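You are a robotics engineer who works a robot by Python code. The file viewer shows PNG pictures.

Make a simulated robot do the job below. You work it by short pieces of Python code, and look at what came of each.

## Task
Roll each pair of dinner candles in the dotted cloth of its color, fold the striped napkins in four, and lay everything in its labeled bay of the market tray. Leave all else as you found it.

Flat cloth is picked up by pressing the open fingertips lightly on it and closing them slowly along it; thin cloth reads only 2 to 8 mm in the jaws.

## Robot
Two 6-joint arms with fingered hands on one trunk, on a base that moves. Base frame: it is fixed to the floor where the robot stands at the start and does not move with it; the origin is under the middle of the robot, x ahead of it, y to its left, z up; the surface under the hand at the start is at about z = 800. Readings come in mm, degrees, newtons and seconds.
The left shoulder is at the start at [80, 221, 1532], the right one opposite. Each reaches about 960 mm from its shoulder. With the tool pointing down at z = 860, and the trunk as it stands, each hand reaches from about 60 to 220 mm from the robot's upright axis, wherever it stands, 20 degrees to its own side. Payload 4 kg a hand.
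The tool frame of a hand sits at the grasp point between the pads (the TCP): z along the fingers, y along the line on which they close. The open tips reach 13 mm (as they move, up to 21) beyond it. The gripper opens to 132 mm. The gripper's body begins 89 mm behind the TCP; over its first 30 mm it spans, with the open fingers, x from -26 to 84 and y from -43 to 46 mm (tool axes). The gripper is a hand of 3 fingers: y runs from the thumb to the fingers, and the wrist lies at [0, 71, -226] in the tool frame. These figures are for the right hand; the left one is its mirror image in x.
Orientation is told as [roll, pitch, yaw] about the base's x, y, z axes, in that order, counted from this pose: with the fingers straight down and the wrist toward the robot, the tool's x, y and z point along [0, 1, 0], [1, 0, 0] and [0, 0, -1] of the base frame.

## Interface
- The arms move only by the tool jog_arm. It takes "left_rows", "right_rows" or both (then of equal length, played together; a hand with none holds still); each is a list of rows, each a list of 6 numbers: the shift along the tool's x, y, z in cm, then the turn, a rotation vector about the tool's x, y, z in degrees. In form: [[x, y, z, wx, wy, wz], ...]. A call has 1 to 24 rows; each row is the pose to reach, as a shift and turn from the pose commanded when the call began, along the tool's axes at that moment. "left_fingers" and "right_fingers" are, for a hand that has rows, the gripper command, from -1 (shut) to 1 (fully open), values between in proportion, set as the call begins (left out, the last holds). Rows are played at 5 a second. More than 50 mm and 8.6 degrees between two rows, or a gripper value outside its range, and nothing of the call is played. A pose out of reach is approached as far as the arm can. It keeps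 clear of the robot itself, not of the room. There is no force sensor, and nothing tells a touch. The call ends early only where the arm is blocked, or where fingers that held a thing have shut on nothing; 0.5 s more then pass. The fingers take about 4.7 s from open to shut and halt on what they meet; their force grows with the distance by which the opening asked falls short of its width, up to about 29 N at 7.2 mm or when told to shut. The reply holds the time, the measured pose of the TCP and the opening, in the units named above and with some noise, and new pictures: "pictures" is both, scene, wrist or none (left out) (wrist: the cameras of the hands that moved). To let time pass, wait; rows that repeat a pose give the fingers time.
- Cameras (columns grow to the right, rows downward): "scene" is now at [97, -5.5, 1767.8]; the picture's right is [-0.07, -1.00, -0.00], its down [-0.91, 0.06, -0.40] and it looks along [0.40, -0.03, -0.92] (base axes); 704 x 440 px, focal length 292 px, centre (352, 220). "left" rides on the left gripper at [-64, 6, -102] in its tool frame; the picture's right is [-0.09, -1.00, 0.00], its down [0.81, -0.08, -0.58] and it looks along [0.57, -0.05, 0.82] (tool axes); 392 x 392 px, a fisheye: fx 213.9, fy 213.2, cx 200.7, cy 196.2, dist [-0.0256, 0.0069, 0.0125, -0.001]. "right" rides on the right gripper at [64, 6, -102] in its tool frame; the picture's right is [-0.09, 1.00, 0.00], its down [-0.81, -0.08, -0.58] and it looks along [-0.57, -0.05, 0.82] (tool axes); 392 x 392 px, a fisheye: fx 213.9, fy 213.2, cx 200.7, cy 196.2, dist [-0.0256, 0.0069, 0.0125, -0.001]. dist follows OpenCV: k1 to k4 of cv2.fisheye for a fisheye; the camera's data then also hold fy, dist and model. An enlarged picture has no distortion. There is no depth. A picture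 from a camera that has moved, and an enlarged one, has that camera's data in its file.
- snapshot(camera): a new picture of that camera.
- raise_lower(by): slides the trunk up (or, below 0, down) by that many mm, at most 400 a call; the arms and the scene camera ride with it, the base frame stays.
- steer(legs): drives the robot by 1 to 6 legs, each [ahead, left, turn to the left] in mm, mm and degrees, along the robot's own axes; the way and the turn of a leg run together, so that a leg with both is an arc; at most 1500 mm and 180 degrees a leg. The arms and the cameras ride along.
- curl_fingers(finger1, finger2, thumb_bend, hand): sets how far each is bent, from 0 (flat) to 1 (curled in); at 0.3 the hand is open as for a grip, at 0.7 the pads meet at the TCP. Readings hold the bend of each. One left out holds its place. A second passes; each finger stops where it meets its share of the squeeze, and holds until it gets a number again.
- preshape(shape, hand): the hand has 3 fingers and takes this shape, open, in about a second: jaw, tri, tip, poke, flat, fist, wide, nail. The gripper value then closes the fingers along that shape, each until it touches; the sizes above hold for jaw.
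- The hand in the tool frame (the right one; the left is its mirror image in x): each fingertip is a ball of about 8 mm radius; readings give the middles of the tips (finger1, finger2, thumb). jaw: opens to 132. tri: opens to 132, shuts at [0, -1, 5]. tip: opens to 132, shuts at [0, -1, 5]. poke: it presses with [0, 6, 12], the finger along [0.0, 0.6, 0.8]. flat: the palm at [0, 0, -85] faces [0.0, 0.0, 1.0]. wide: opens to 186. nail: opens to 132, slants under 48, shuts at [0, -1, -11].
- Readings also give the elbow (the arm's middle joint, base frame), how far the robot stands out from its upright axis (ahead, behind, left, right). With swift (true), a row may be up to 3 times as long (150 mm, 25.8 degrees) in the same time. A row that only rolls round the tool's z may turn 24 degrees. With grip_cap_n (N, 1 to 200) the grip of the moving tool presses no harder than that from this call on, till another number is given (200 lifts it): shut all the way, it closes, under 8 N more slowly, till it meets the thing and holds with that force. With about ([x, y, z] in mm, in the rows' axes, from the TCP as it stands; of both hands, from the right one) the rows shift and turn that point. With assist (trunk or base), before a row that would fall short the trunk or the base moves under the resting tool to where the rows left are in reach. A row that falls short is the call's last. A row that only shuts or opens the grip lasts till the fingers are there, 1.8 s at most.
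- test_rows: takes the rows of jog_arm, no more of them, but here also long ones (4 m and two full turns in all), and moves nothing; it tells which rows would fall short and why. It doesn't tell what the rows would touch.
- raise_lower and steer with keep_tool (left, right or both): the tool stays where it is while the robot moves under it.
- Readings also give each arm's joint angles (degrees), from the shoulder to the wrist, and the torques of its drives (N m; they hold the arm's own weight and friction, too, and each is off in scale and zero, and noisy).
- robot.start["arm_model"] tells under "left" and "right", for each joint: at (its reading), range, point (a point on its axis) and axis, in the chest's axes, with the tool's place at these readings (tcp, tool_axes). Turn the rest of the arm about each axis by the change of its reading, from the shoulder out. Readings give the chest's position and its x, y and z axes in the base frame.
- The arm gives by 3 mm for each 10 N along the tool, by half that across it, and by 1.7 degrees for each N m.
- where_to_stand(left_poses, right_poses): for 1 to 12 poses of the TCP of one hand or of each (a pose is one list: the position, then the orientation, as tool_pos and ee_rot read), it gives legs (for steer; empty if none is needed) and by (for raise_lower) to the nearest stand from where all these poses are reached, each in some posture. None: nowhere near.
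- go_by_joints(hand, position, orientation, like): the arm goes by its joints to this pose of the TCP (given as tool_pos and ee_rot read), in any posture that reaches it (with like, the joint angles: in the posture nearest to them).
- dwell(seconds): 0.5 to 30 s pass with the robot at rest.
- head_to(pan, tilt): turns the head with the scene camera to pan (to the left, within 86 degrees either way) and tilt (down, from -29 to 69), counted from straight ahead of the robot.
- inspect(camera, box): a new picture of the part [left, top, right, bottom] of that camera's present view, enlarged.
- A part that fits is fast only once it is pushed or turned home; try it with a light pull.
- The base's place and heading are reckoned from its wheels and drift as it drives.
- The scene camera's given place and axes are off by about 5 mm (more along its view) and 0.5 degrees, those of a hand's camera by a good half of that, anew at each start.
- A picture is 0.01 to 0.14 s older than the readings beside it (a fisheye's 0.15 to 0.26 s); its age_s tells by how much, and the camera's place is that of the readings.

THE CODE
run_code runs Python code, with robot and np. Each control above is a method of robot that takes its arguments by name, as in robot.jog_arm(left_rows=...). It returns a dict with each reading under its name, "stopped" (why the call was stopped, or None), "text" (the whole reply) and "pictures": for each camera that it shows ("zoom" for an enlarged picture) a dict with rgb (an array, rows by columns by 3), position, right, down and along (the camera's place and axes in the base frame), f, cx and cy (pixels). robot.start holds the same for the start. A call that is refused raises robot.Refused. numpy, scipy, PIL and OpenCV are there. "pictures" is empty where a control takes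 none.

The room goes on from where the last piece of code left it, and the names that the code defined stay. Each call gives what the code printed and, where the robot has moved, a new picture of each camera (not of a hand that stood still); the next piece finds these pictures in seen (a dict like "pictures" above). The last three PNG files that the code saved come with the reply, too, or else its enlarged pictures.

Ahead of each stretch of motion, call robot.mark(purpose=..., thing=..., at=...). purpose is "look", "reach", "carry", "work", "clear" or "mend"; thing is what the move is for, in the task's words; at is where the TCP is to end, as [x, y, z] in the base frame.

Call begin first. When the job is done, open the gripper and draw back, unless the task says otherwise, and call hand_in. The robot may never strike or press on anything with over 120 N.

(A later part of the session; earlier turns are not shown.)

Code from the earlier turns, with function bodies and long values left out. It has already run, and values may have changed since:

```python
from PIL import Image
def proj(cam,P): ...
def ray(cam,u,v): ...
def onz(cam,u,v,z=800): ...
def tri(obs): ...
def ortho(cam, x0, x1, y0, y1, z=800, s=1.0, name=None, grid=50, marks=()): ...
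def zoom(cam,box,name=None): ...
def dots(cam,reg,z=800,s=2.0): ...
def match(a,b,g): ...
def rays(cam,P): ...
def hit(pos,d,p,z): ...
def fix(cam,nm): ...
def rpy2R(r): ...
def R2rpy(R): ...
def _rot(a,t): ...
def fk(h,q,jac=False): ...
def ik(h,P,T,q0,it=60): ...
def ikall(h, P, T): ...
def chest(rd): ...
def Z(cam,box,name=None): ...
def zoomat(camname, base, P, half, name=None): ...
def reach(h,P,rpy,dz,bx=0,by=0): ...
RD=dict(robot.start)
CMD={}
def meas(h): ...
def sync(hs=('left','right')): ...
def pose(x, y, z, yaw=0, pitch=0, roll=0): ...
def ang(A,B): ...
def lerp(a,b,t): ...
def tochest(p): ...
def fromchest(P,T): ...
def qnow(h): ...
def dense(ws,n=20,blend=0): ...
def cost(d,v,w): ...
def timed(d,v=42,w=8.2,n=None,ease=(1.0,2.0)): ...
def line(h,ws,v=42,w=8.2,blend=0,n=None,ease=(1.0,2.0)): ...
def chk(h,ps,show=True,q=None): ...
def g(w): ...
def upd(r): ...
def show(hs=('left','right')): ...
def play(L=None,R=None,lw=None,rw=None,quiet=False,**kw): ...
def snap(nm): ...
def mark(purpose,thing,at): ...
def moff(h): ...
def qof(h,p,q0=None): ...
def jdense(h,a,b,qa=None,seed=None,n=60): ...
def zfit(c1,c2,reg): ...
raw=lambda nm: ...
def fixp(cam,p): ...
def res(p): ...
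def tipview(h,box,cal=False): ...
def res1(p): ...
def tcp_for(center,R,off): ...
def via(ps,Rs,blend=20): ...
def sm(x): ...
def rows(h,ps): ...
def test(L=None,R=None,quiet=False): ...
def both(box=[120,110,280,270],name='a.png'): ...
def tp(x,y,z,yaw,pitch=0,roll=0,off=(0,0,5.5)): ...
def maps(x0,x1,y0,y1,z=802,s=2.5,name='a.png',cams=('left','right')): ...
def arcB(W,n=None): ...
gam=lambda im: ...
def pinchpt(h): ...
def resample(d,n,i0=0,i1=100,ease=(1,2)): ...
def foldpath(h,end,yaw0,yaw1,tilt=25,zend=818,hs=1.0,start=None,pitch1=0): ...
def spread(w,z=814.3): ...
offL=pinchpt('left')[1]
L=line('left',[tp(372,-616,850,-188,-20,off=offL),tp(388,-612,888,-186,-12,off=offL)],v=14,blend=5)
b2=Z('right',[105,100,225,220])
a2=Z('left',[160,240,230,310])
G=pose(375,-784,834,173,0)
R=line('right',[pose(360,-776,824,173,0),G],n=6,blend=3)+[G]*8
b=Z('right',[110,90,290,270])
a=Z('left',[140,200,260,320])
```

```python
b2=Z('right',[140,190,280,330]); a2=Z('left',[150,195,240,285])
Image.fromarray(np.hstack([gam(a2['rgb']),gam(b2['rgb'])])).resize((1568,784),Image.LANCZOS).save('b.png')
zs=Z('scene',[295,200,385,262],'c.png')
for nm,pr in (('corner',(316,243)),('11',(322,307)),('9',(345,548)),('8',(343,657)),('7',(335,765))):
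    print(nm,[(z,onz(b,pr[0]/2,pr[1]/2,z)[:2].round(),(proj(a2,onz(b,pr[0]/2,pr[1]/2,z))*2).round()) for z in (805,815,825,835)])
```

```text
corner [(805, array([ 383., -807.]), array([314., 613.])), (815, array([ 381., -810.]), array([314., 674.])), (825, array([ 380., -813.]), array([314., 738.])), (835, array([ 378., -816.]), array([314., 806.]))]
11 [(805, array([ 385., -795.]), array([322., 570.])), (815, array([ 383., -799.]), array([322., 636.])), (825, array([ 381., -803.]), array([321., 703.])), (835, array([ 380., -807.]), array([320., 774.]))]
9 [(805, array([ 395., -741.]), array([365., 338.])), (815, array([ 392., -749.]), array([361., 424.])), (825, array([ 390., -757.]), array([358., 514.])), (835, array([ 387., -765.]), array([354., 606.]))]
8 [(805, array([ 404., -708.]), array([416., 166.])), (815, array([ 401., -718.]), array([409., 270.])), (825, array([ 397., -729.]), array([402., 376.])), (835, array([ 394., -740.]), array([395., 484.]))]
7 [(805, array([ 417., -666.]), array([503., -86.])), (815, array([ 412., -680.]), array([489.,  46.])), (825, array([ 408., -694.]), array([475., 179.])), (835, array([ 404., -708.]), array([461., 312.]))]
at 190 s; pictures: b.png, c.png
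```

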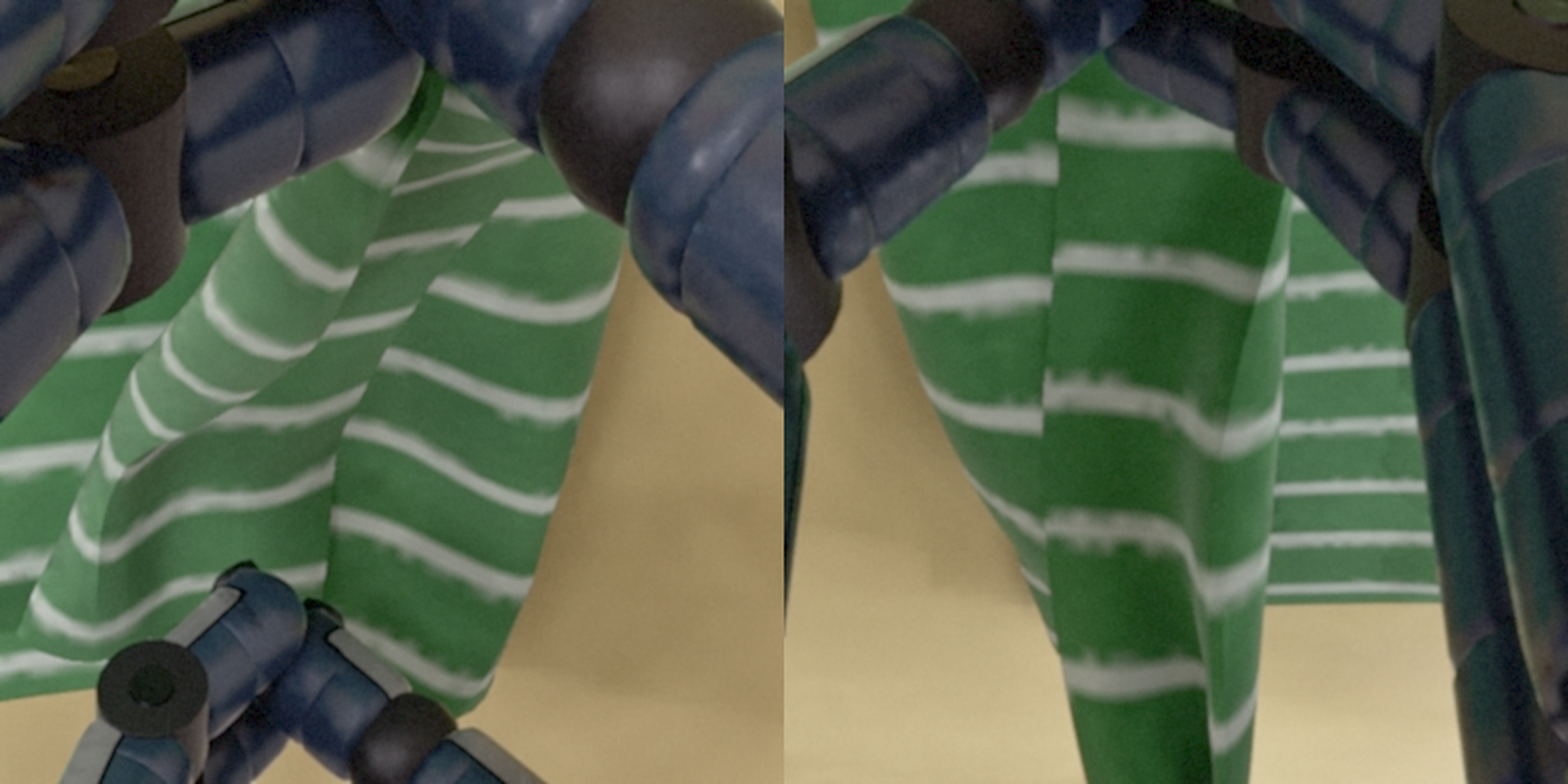

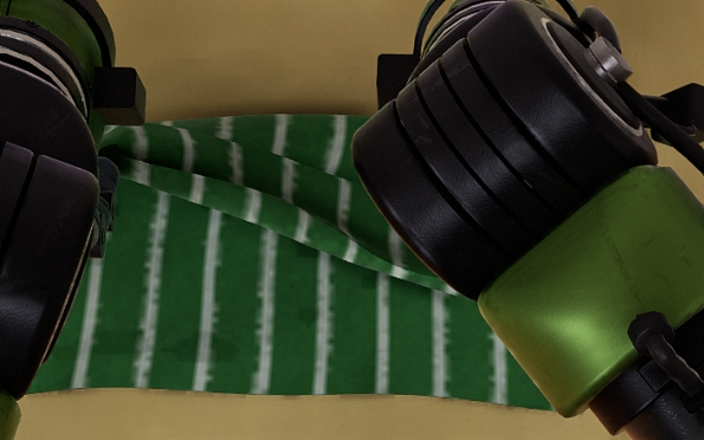

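```python
show()
s=snap('scene'); l=snap('left'); r_=snap('right')
from PIL import Image
Image.fromarray(s['rgb']).resize((1408,880),Image.LANCZOS).save('a.png')
Image.fromarray(np.hstack([l['rgb'],r_['rgb']])).resize((1568,784),Image.LANCZOS).save('b.png')
```

```text
left [386.7, -613.2, 893.4] [-1.5, 12.0, 173.8] w 0.0 err [-0.2 -1.2  0.5] tips [[-11.8, 6.4, 6.0], [12.1, 5.7, 5.2], [-0.1, -6.2, 3.8]] q [ -23.  -20.  122.  -19.  -53. -158.] tq [1.08, 2.85, 0.75, 7.73, -0.31, 0.73, 0.03]
right [374.3, -785.0, 834.2] [0.2, 0.0, 173.1] w 0.0 err [-0.7 -1.   0.2] tips [[11.4, 5.3, 4.8], [-12.2, 4.7, 5.2], [-0.3, -3.8, 3.3]] q [ -33.  -10.  107.  -27.  -67. -136.] tq [0.67, 7.2, -0.22, 5.3, -0.54, 0.35, 0.07]
t 186.1 chest [-39.3, -726.1, 1431.3] stopped None
at 192 s; pictures: a.png, b.png
```

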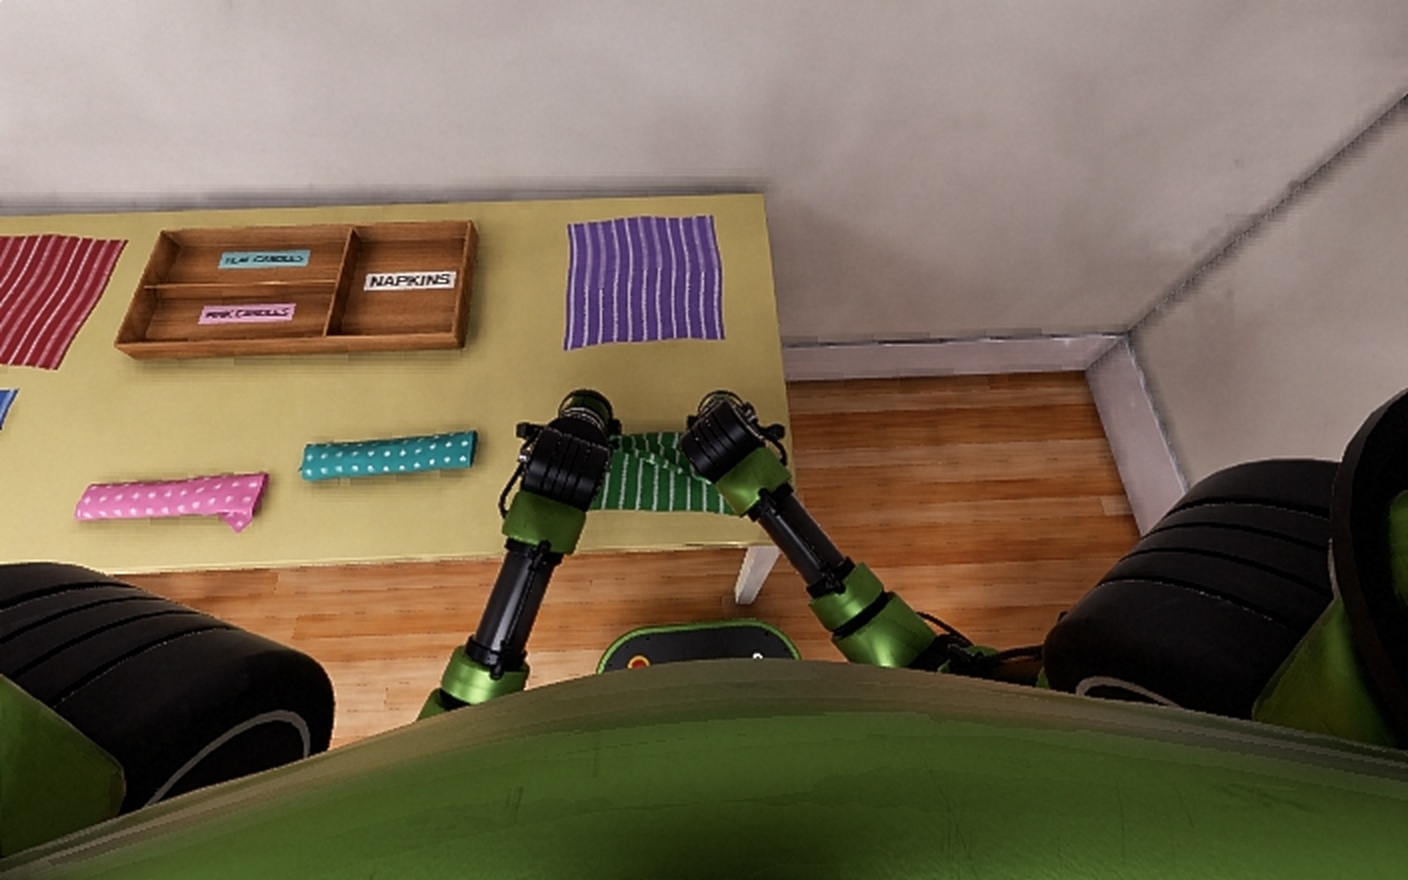

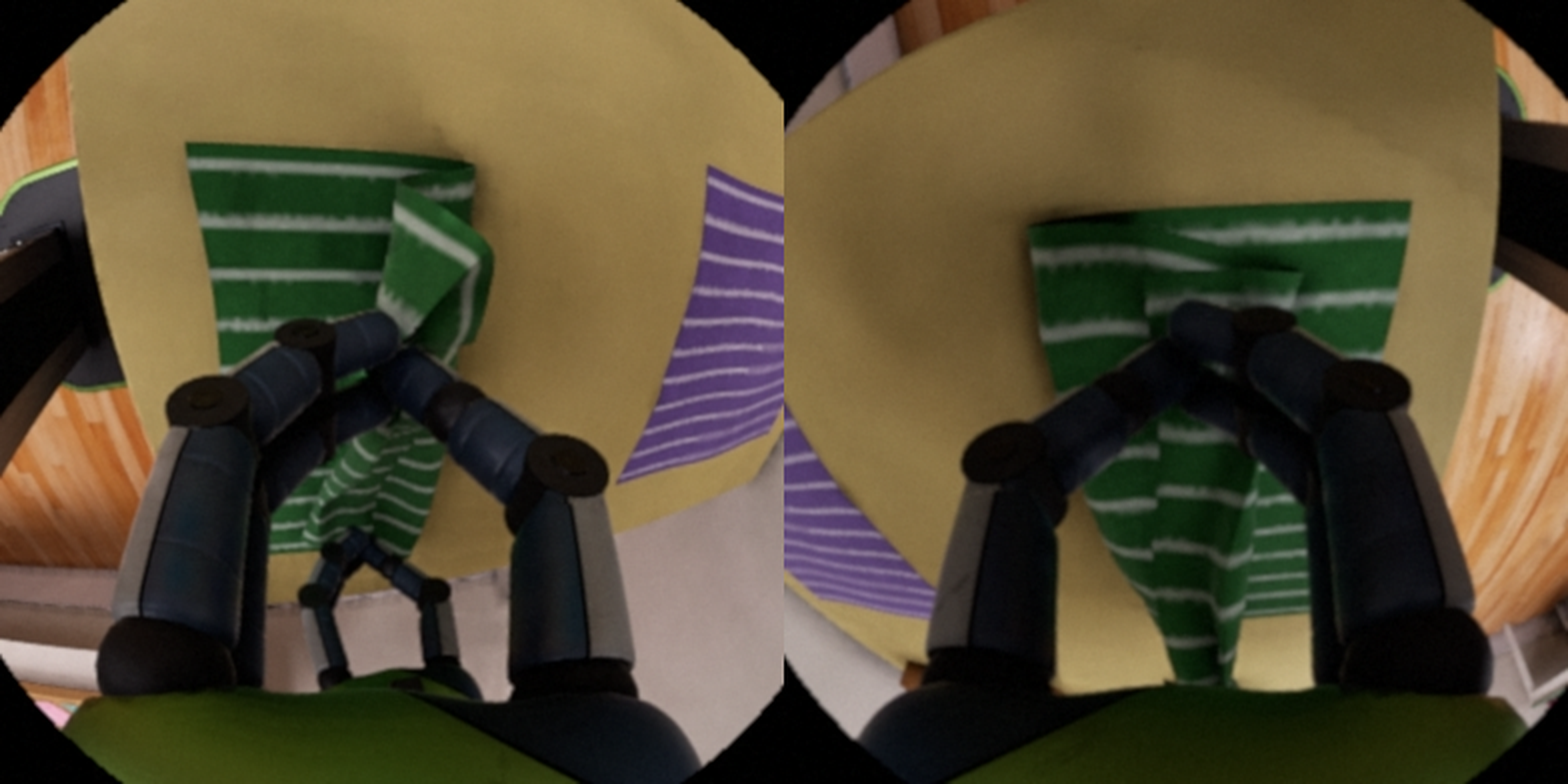

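```python
maps(260,480,-860,-520,z=806,s=2.5,name='a.png')
Z('right',[110,70,330,290],'b.png')
Z('scene',[270,190,390,270],'c.png')
```

```text
at 195 s; pictures: a.png, b.png, c.png
```

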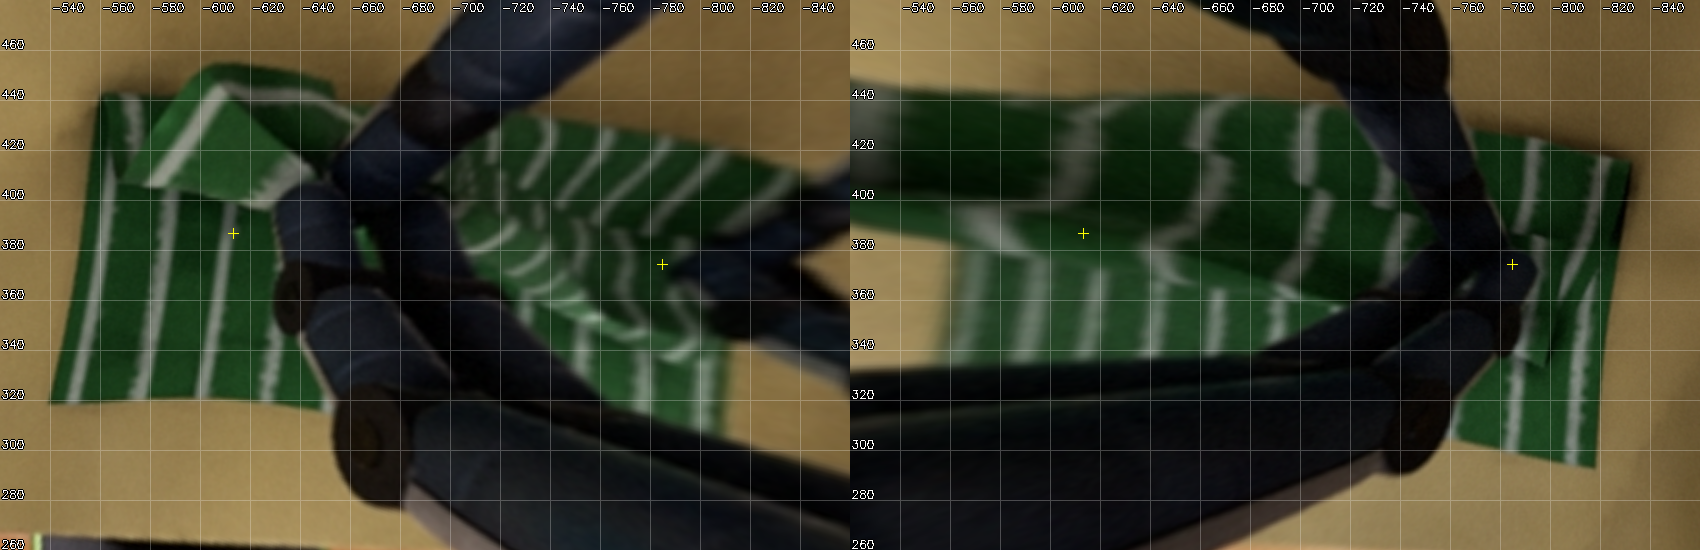

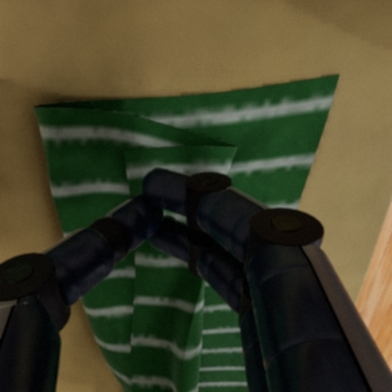

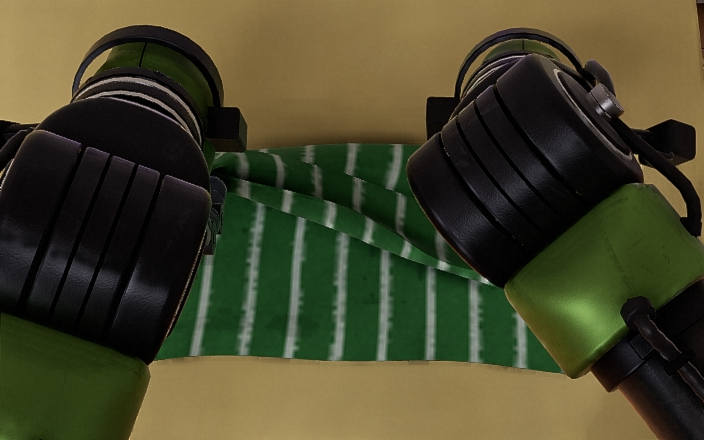

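```python
offT=(0,-48.5,5)
a=tp(406,-772,826,173,18,0,offT)
print(a[0]); chk('right',[a,tp(406,-772,813,173,18,0,offT),tp(310,-770,835,173,25,0,offT)])
mark('mend','green napkin',a[0])
play(R=line('right',[a],n=12),rw=80)
def tipsW(h):
    P,R_=meas(h); return (P+np.array(RD[h+'_fingertips'])@R_.T).round(1)
print(tipsW('right'))
maps(260,480,-860,-520,z=812,s=2.5,name='a.png')
Z('right',[80,70,330,320],'b.png')
```

```text
[ 361.76 -766.09  845.63]
right 3 rows; ik err 0.3 qmin [ -37.   -8.   99.  -15.  -94. -144.] qmax [ -31.   -0.  111.  -12.  -82. -140.] zmin 833
right [360.9, -767.6, 845.5] [2.2, -17.7, 172.8] w 80.0 err [-0.9 -1.5 -0.1] tips [[11.9, 48.4, 5.1], [-12.3, 47.8, 4.8], [0.1, -49.0, 3.8]] q [ -31.   -1.  102.  -15.  -84. -144.] tq [0.88, 10.46, -0.26, 5.52, -0.22, -0.06, 0.01]
t 197.8 chest [-38.9, -725.9, 1431.3] stopped None
[[ 312.2 -773.6  855.8]
 [ 315.7 -749.7  855. ]
 [ 406.  -773.5  827. ]]
at 198 s; pictures: scene, right, a.png, b.png
```

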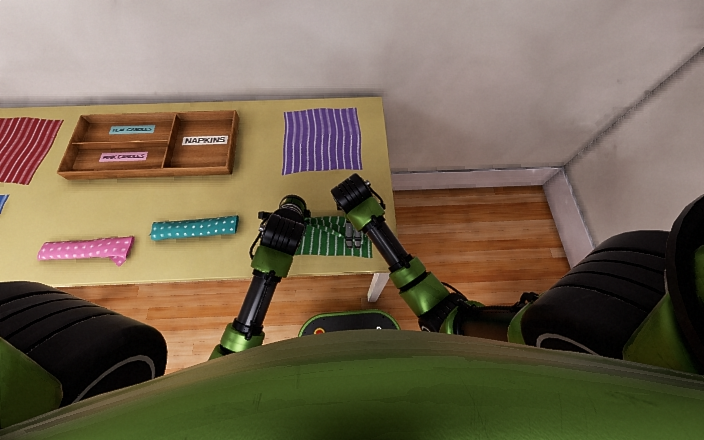

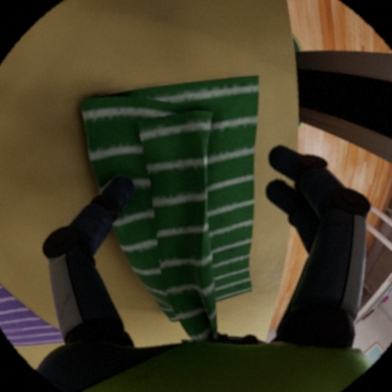

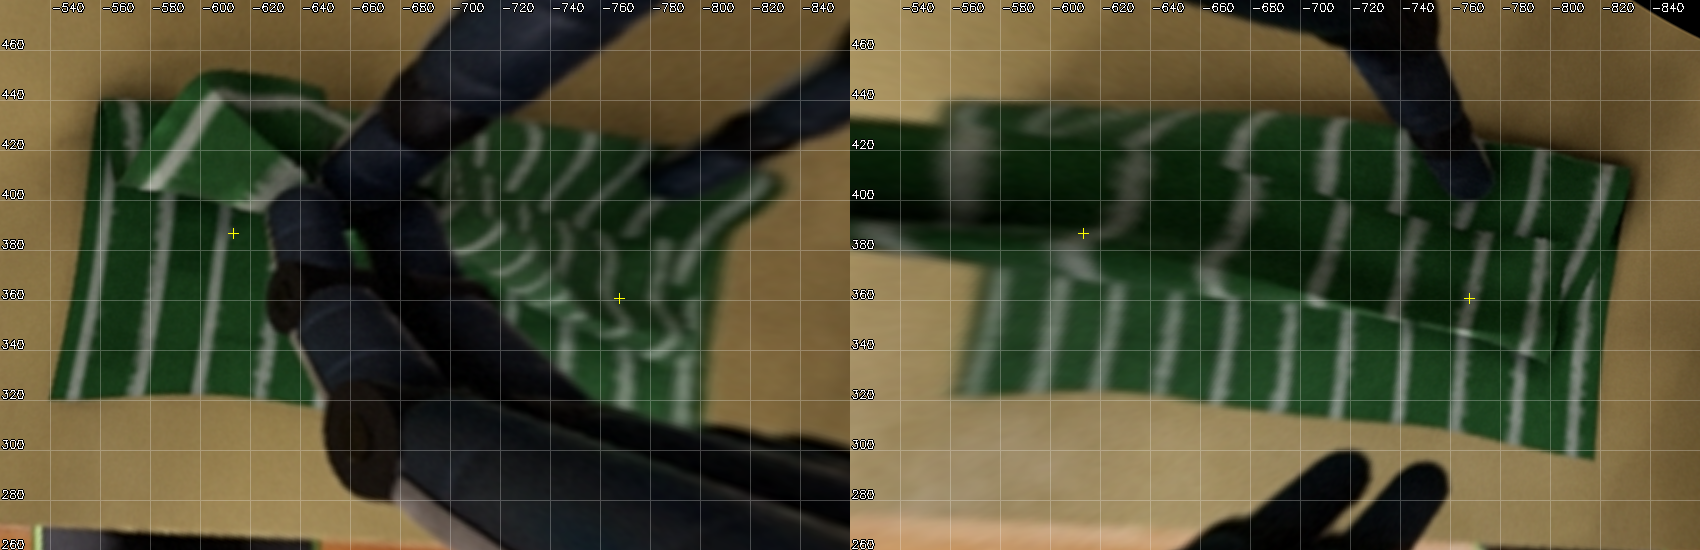

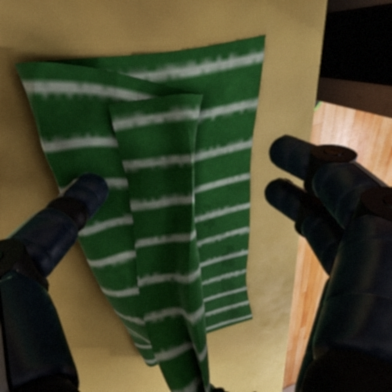

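```python
offT=(0,-49,3.8)
a=tp(400,-767,809.5,173,18,0,offT)
mark('mend','green napkin',a[0])
play(R=line('right',[a],n=4))
print(tipsW('right'))
maps(260,480,-860,-520,z=812,s=2.5,name='a.png')
im1=Z('right',[70,110,230,270]); im2=Z('left',[130,170,290,330])
Image.fromarray(np.hstack([im1['rgb'],im2['rgb']])).resize((1568,784),Image.LANCZOS).save('b.png')
Z('scene',[290,190,380,265],'c.png')
```

```text
right [355.1, -762.0, 829.8] [2.2, -17.4, 172.7] w 79.0 err [ 0.2 -1.   1.7] tips [[11.9, 48.4, 5.1], [-12.3, 47.8, 4.8], [0.1, -49.0, 3.8]] q [ -32.   -1.  100.  -16.  -82. -142.] tq [0.65, 8.3, -0.16, 3.96, 0.42, -0.13, 0.19]
t 199.3 chest [-39.4, -726.0, 1431.4] stopped None
[[ 306.4 -767.9  839.8]
 [ 309.8 -744.   839.1]
 [ 400.3 -768.   811.5]]
at 199 s; pictures: scene, right, a.png, b.png, c.png
```

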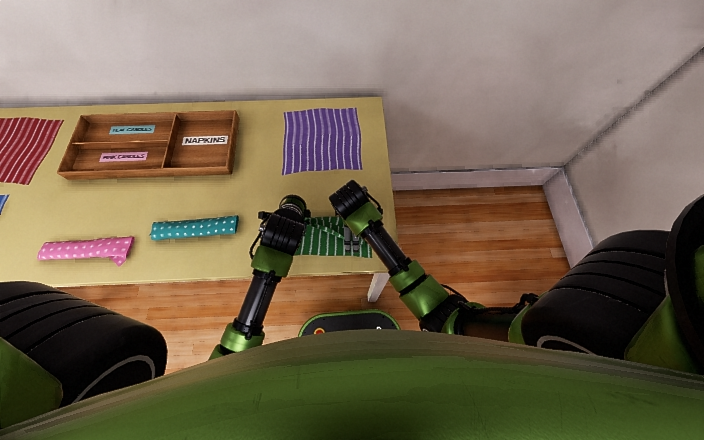

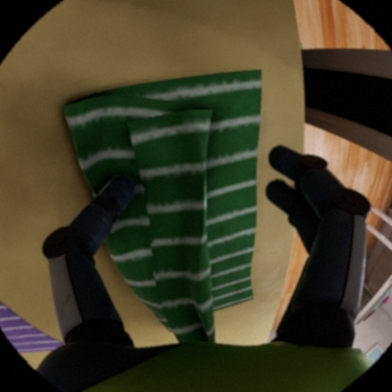

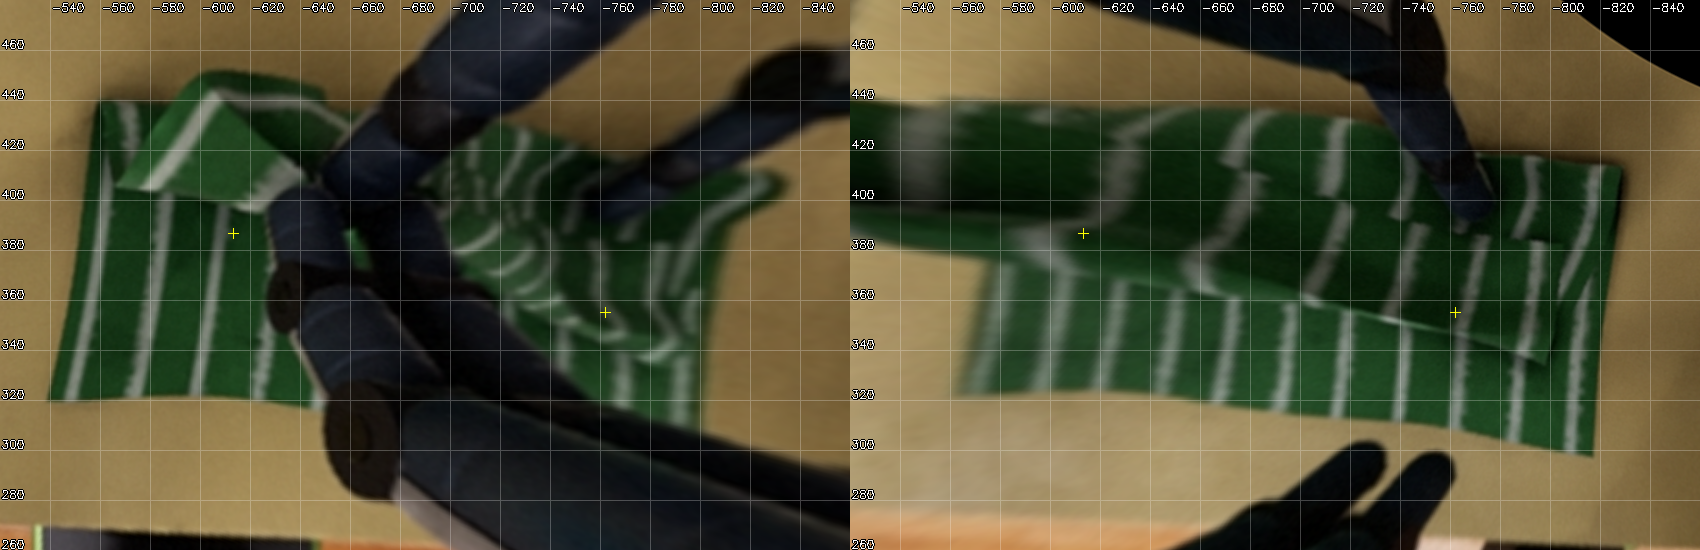

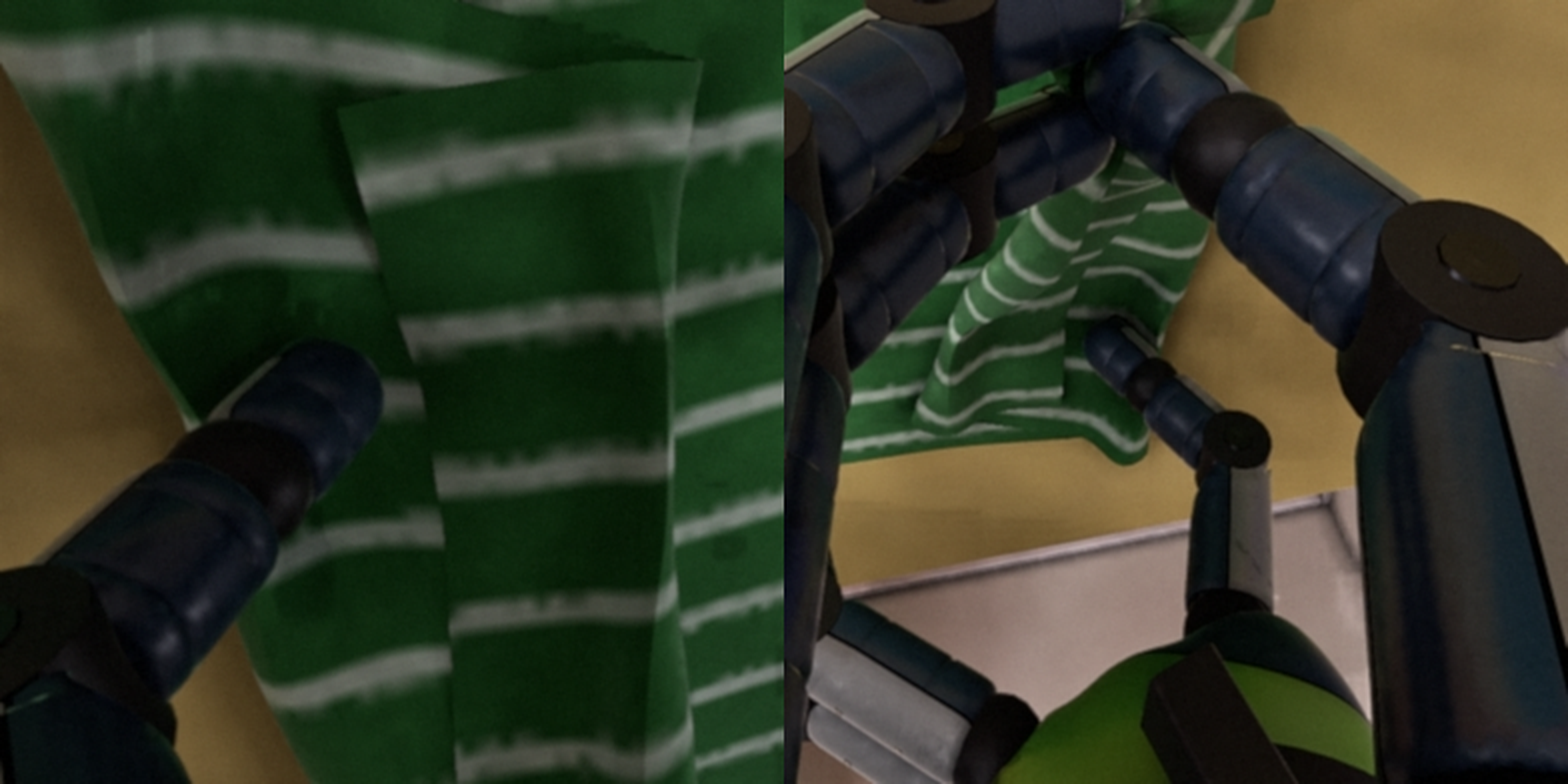

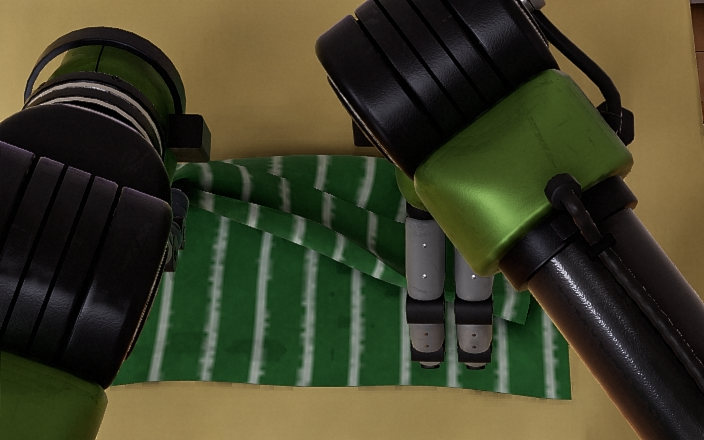

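```python
P,R_=CMD['left']; a=(P+np.array([4,0,24]),R_)
mark('mend','green napkin',a[0])
play(L=line('left',[a],n=5))
maps(260,480,-860,-520,z=812,s=2.5,name='a.png')
im1=Z('right',[70,110,230,270]); im2=Z('left',[130,170,290,330])
Image.fromarray(np.hstack([im1['rgb'],im2['rgb']])).resize((1568,784),Image.LANCZOS).save('b.png')
Z('scene',[290,190,380,265],'c.png')
```

```text
left [390.3, -613.3, 917.4] [-1.5, 12.0, 173.8] w 0.0 err [-0.6 -1.3  0.5] tips [[-11.8, 6.4, 6.0], [12.1, 5.7, 5.2], [-0.1, -6.2, 3.8]] q [ -23.  -19.  125.  -18.  -57. -160.] tq [0.23, 3.56, 2.15, 6.92, -0.32, 0.61, -0.09]
t 200.6 chest [-39.5, -726.1, 1431.4] stopped None
at 201 s; pictures: scene, left, a.png, b.png, c.png
```

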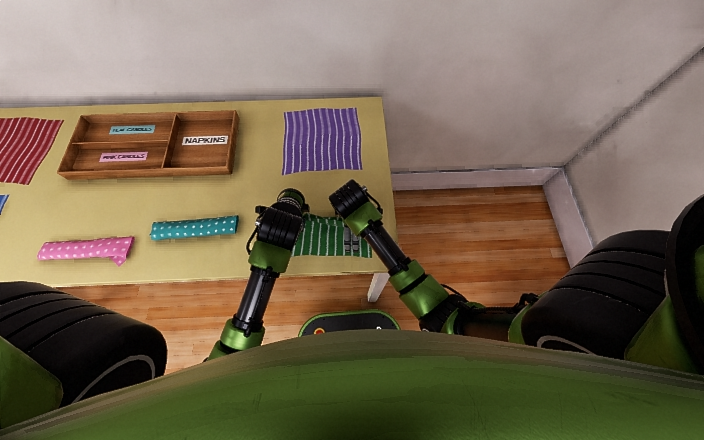

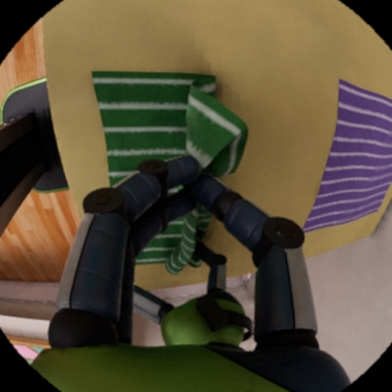

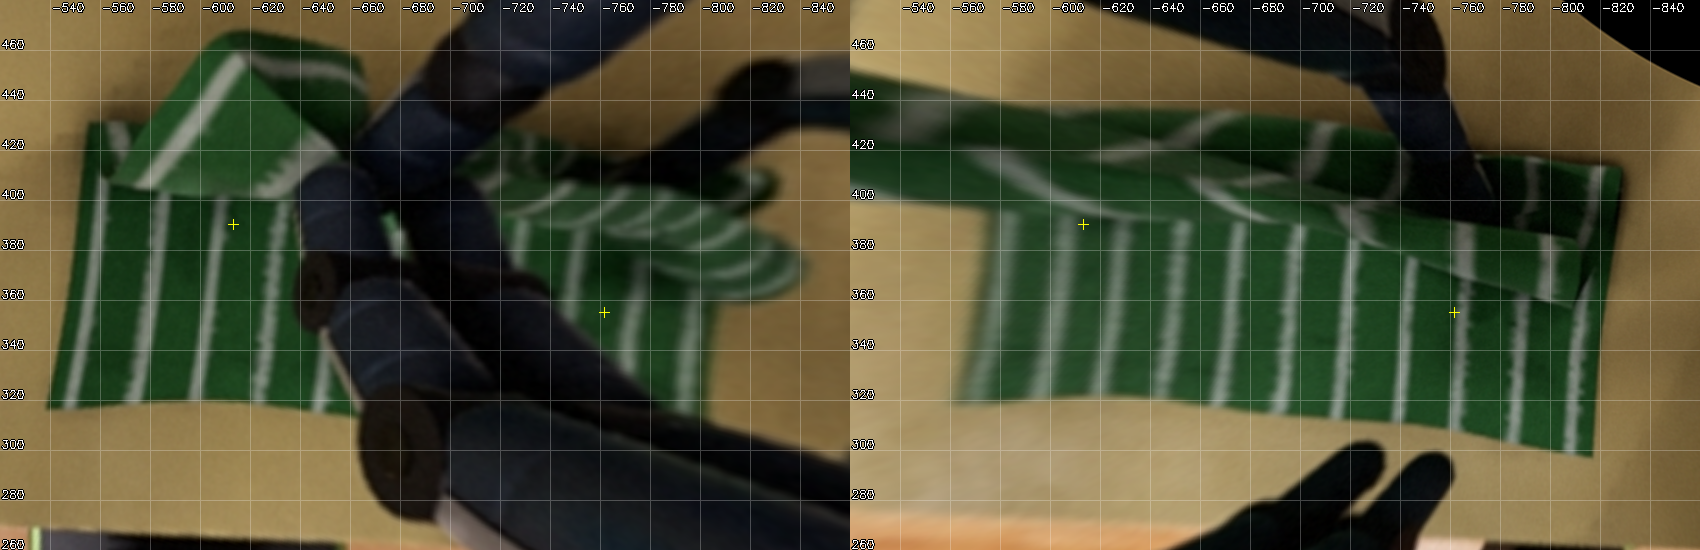

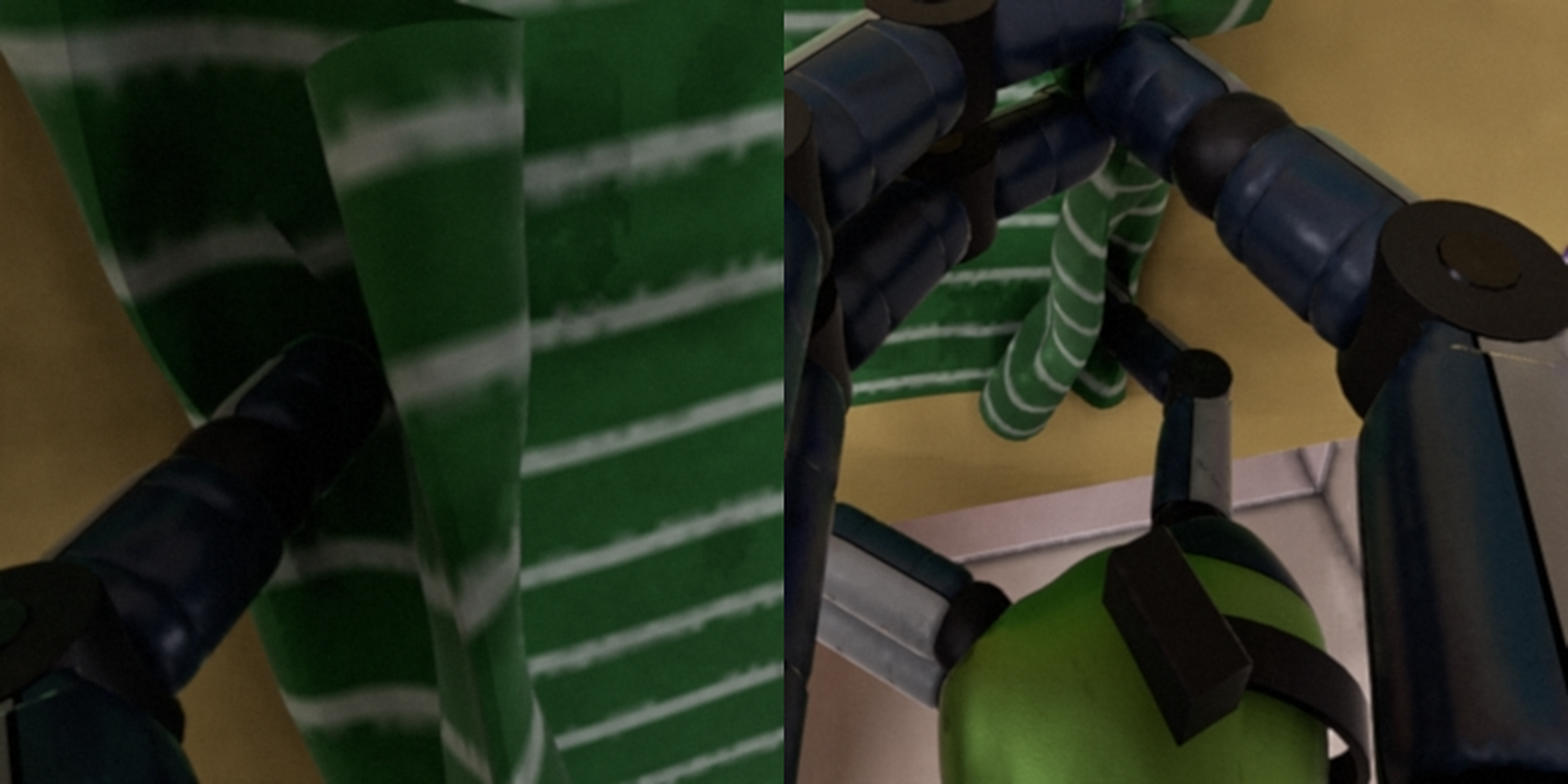

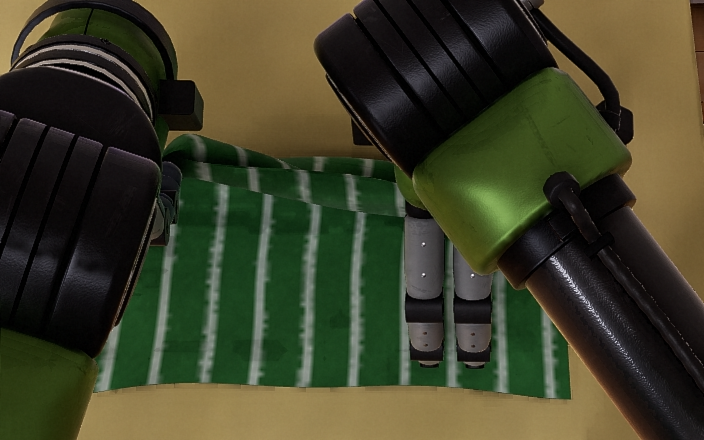

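```python
imL=Z('left',[155,215,225,285]); imR=Z('right',[95,85,225,275])
print(imL['rgb'].shape,imR['rgb'].shape)
Image.fromarray(imL['rgb']).resize((784,784),Image.LANCZOS).save('a.png')
h_,w_=imR['rgb'].shape[:2]
Image.fromarray(imR['rgb']).resize((w_*2,h_*2),Image.LANCZOS).save('b.png')
```

```text
(392, 392, 3) (392, 392, 3)
at 201 s; pictures: a.png, b.png
```

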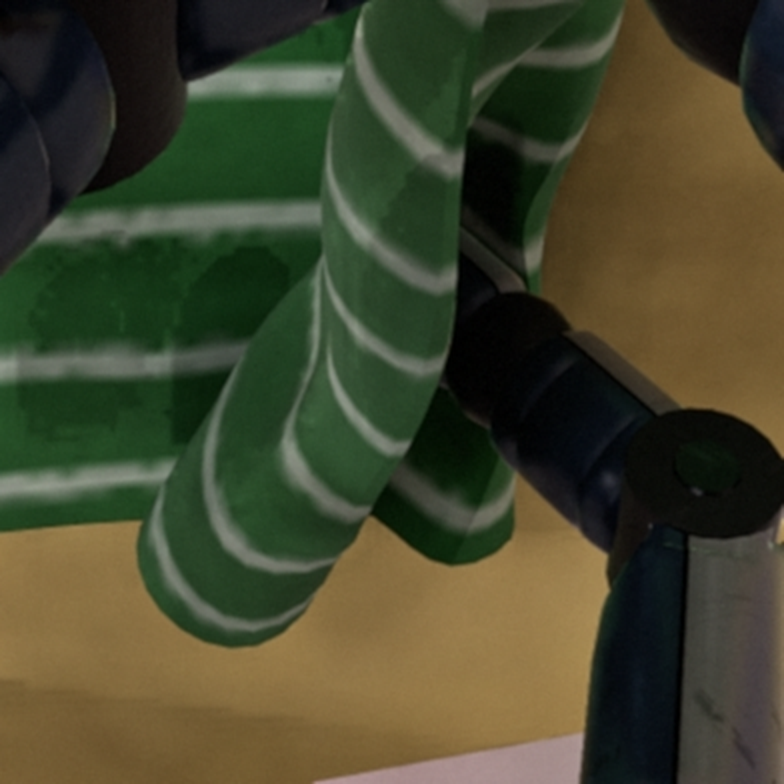

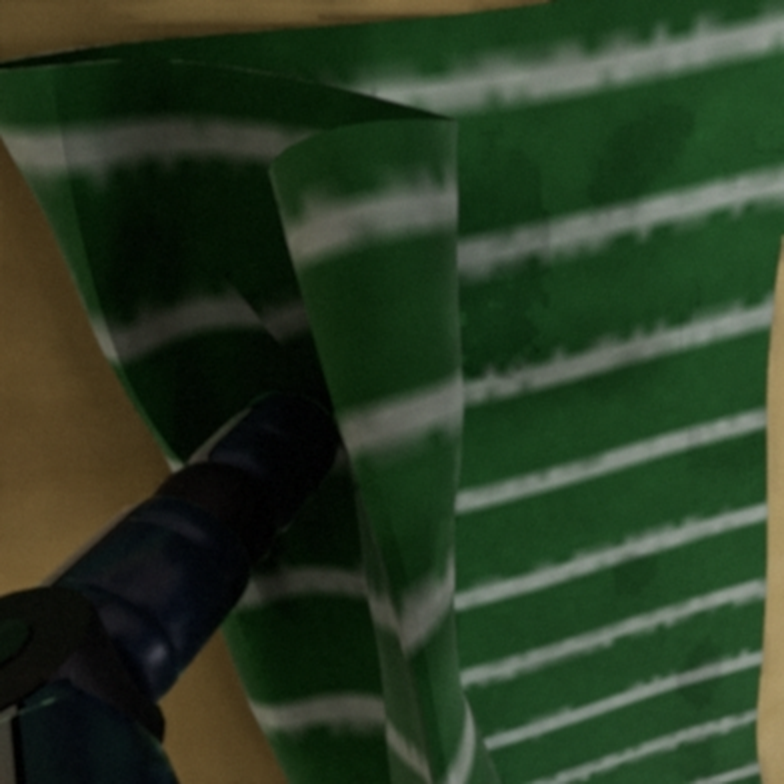

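```python
for nm,(a,b) in {'s11':((310,598),(297,248)),'s10':((338,560),(348,440)),'s9':((368,512),(373,600)),'s8':((408,447),(388,735)),'s11b':((338,560),(297,248)),'s10b':((368,512),(348,440))}.items():
    print(nm,tri([(imL,a[0]/2,a[1]/2),(imR,b[0]/2,b[1]/2)]))
print('apex11',tri([(imL,155/2,540/2),(imR,458/2,200/2)]))
```

```text
s11 (array([ 381.8 , -802.67,  835.02]), [0.7603993854494253, 0.7603993854495393])
s10 (array([ 384.85, -781.23,  845.45]), [0.25898980960619805, 0.25898980960617246])
s9 (array([ 388.86, -762.29,  853.56]), [0.7381219187822328, 0.7381219187822143])
s8 (array([ 393.66, -744.32,  859.66]), [1.0463373830174756, 1.0463373830174603])
s11b (array([ 384.34, -801.66,  830.38]), [1.2792008341373635, 1.2792008341373255])
s10b (array([ 387.58, -778.78,  840.67]), [1.7353549368918724, 1.7353549368919363])
apex11 (array([ 361.01, -799.89,  823.03]), [0.26105837360307244, 0.2610583736029943])
at 201 s; pictures: none, as the robot has not moved
```

```python
Rp=[tp(x,y,z,173,p,0,offT) for x,y,z,p in [(393,-770,817,18),(381,-775,828,16),(366,-779,837,12),(349,-782,842,8),(332,-784,844,4),(318,-785,844,2),(310,-785,844,0)]]
p0,off=pinchpt('left'); print(p0,off,offL)
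Lp=[tp(x,y,z,-186,p,0,off) for x,y,z,p in [(p0[0],p0[1],p0[2],-12),(p0[0]-1,-612,p0[2]-1,-12),(387,-612,906,-12),(378,-611,898,-13),(367,-610,889,-15),(359,-609,882,-16),(355,-608,878,-17)]]
chk('right',Rp); chk('left',Lp)
print(CMD['left'][0],Lp[0][0])
mark('mend','green napkin',Rp[-1][0])
play(L=Lp,R=Rp)
maps(240,480,-860,-520,z=806,s=2.5,name='a.png')
im1=Z('right',[40,70,260,290]); im2=Z('left',[90,110,310,330])
Image.fromarray(np.hstack([im1['rgb'],im2['rgb']])).resize((1568,784),Image.LANCZOS).save('b.png')
Z('scene',[280,190,390,280],'c.png')
```

```text
[ 392. -612.  912.] [ 0.   -0.07  5.  ] [ 0.   -0.07  5.  ]
right 7 rows; ik err 0.1 qmin [ -49.  -23.  101.  -33.  -83. -143.] qmax [ -32.   -2.  120.  -15.  -75. -122.] zmin 836
left 7 rows; ik err 0.1 qmin [ -27.  -28.  124.  -28.  -57. -161.] qmax [ -22.  -19.  125.  -17.  -45. -148.] zmin 883
[ 390.89 -611.99  916.88] [ 390.89 -611.99  916.88]
left [352.9, -609.2, 883.2] [-1.7, 16.9, 173.8] w 0.0 err [-0.6 -1.2  0.4] tips [[-11.8, 6.4, 6.0], [12.1, 5.7, 5.2], [-0.1, -6.2, 3.8]] q [ -28.  -28.  124.  -28.  -45. -148.] tq [0.28, -0.19, 1.07, 6.92, -0.29, 0.77, -0.08]
right [260.3, -780.3, 848.0] [0.1, -0.1, 172.9] w 80.9 err [-1.1 -1.3  0.2] tips [[11.9, 48.4, 5.1], [-12.3, 47.8, 4.8], [0.5, -49.7, 4.1]] q [ -50.  -23.  120.  -34.  -75. -121.] tq [0.68, 2.45, -0.37, 5.34, -0.53, 0.05, 0.06]
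t 202.9 chest [-39.9, -726.1, 1431.3] stopped None
at 203 s; pictures: scene, right, left, a.png, b.png, c.png
```

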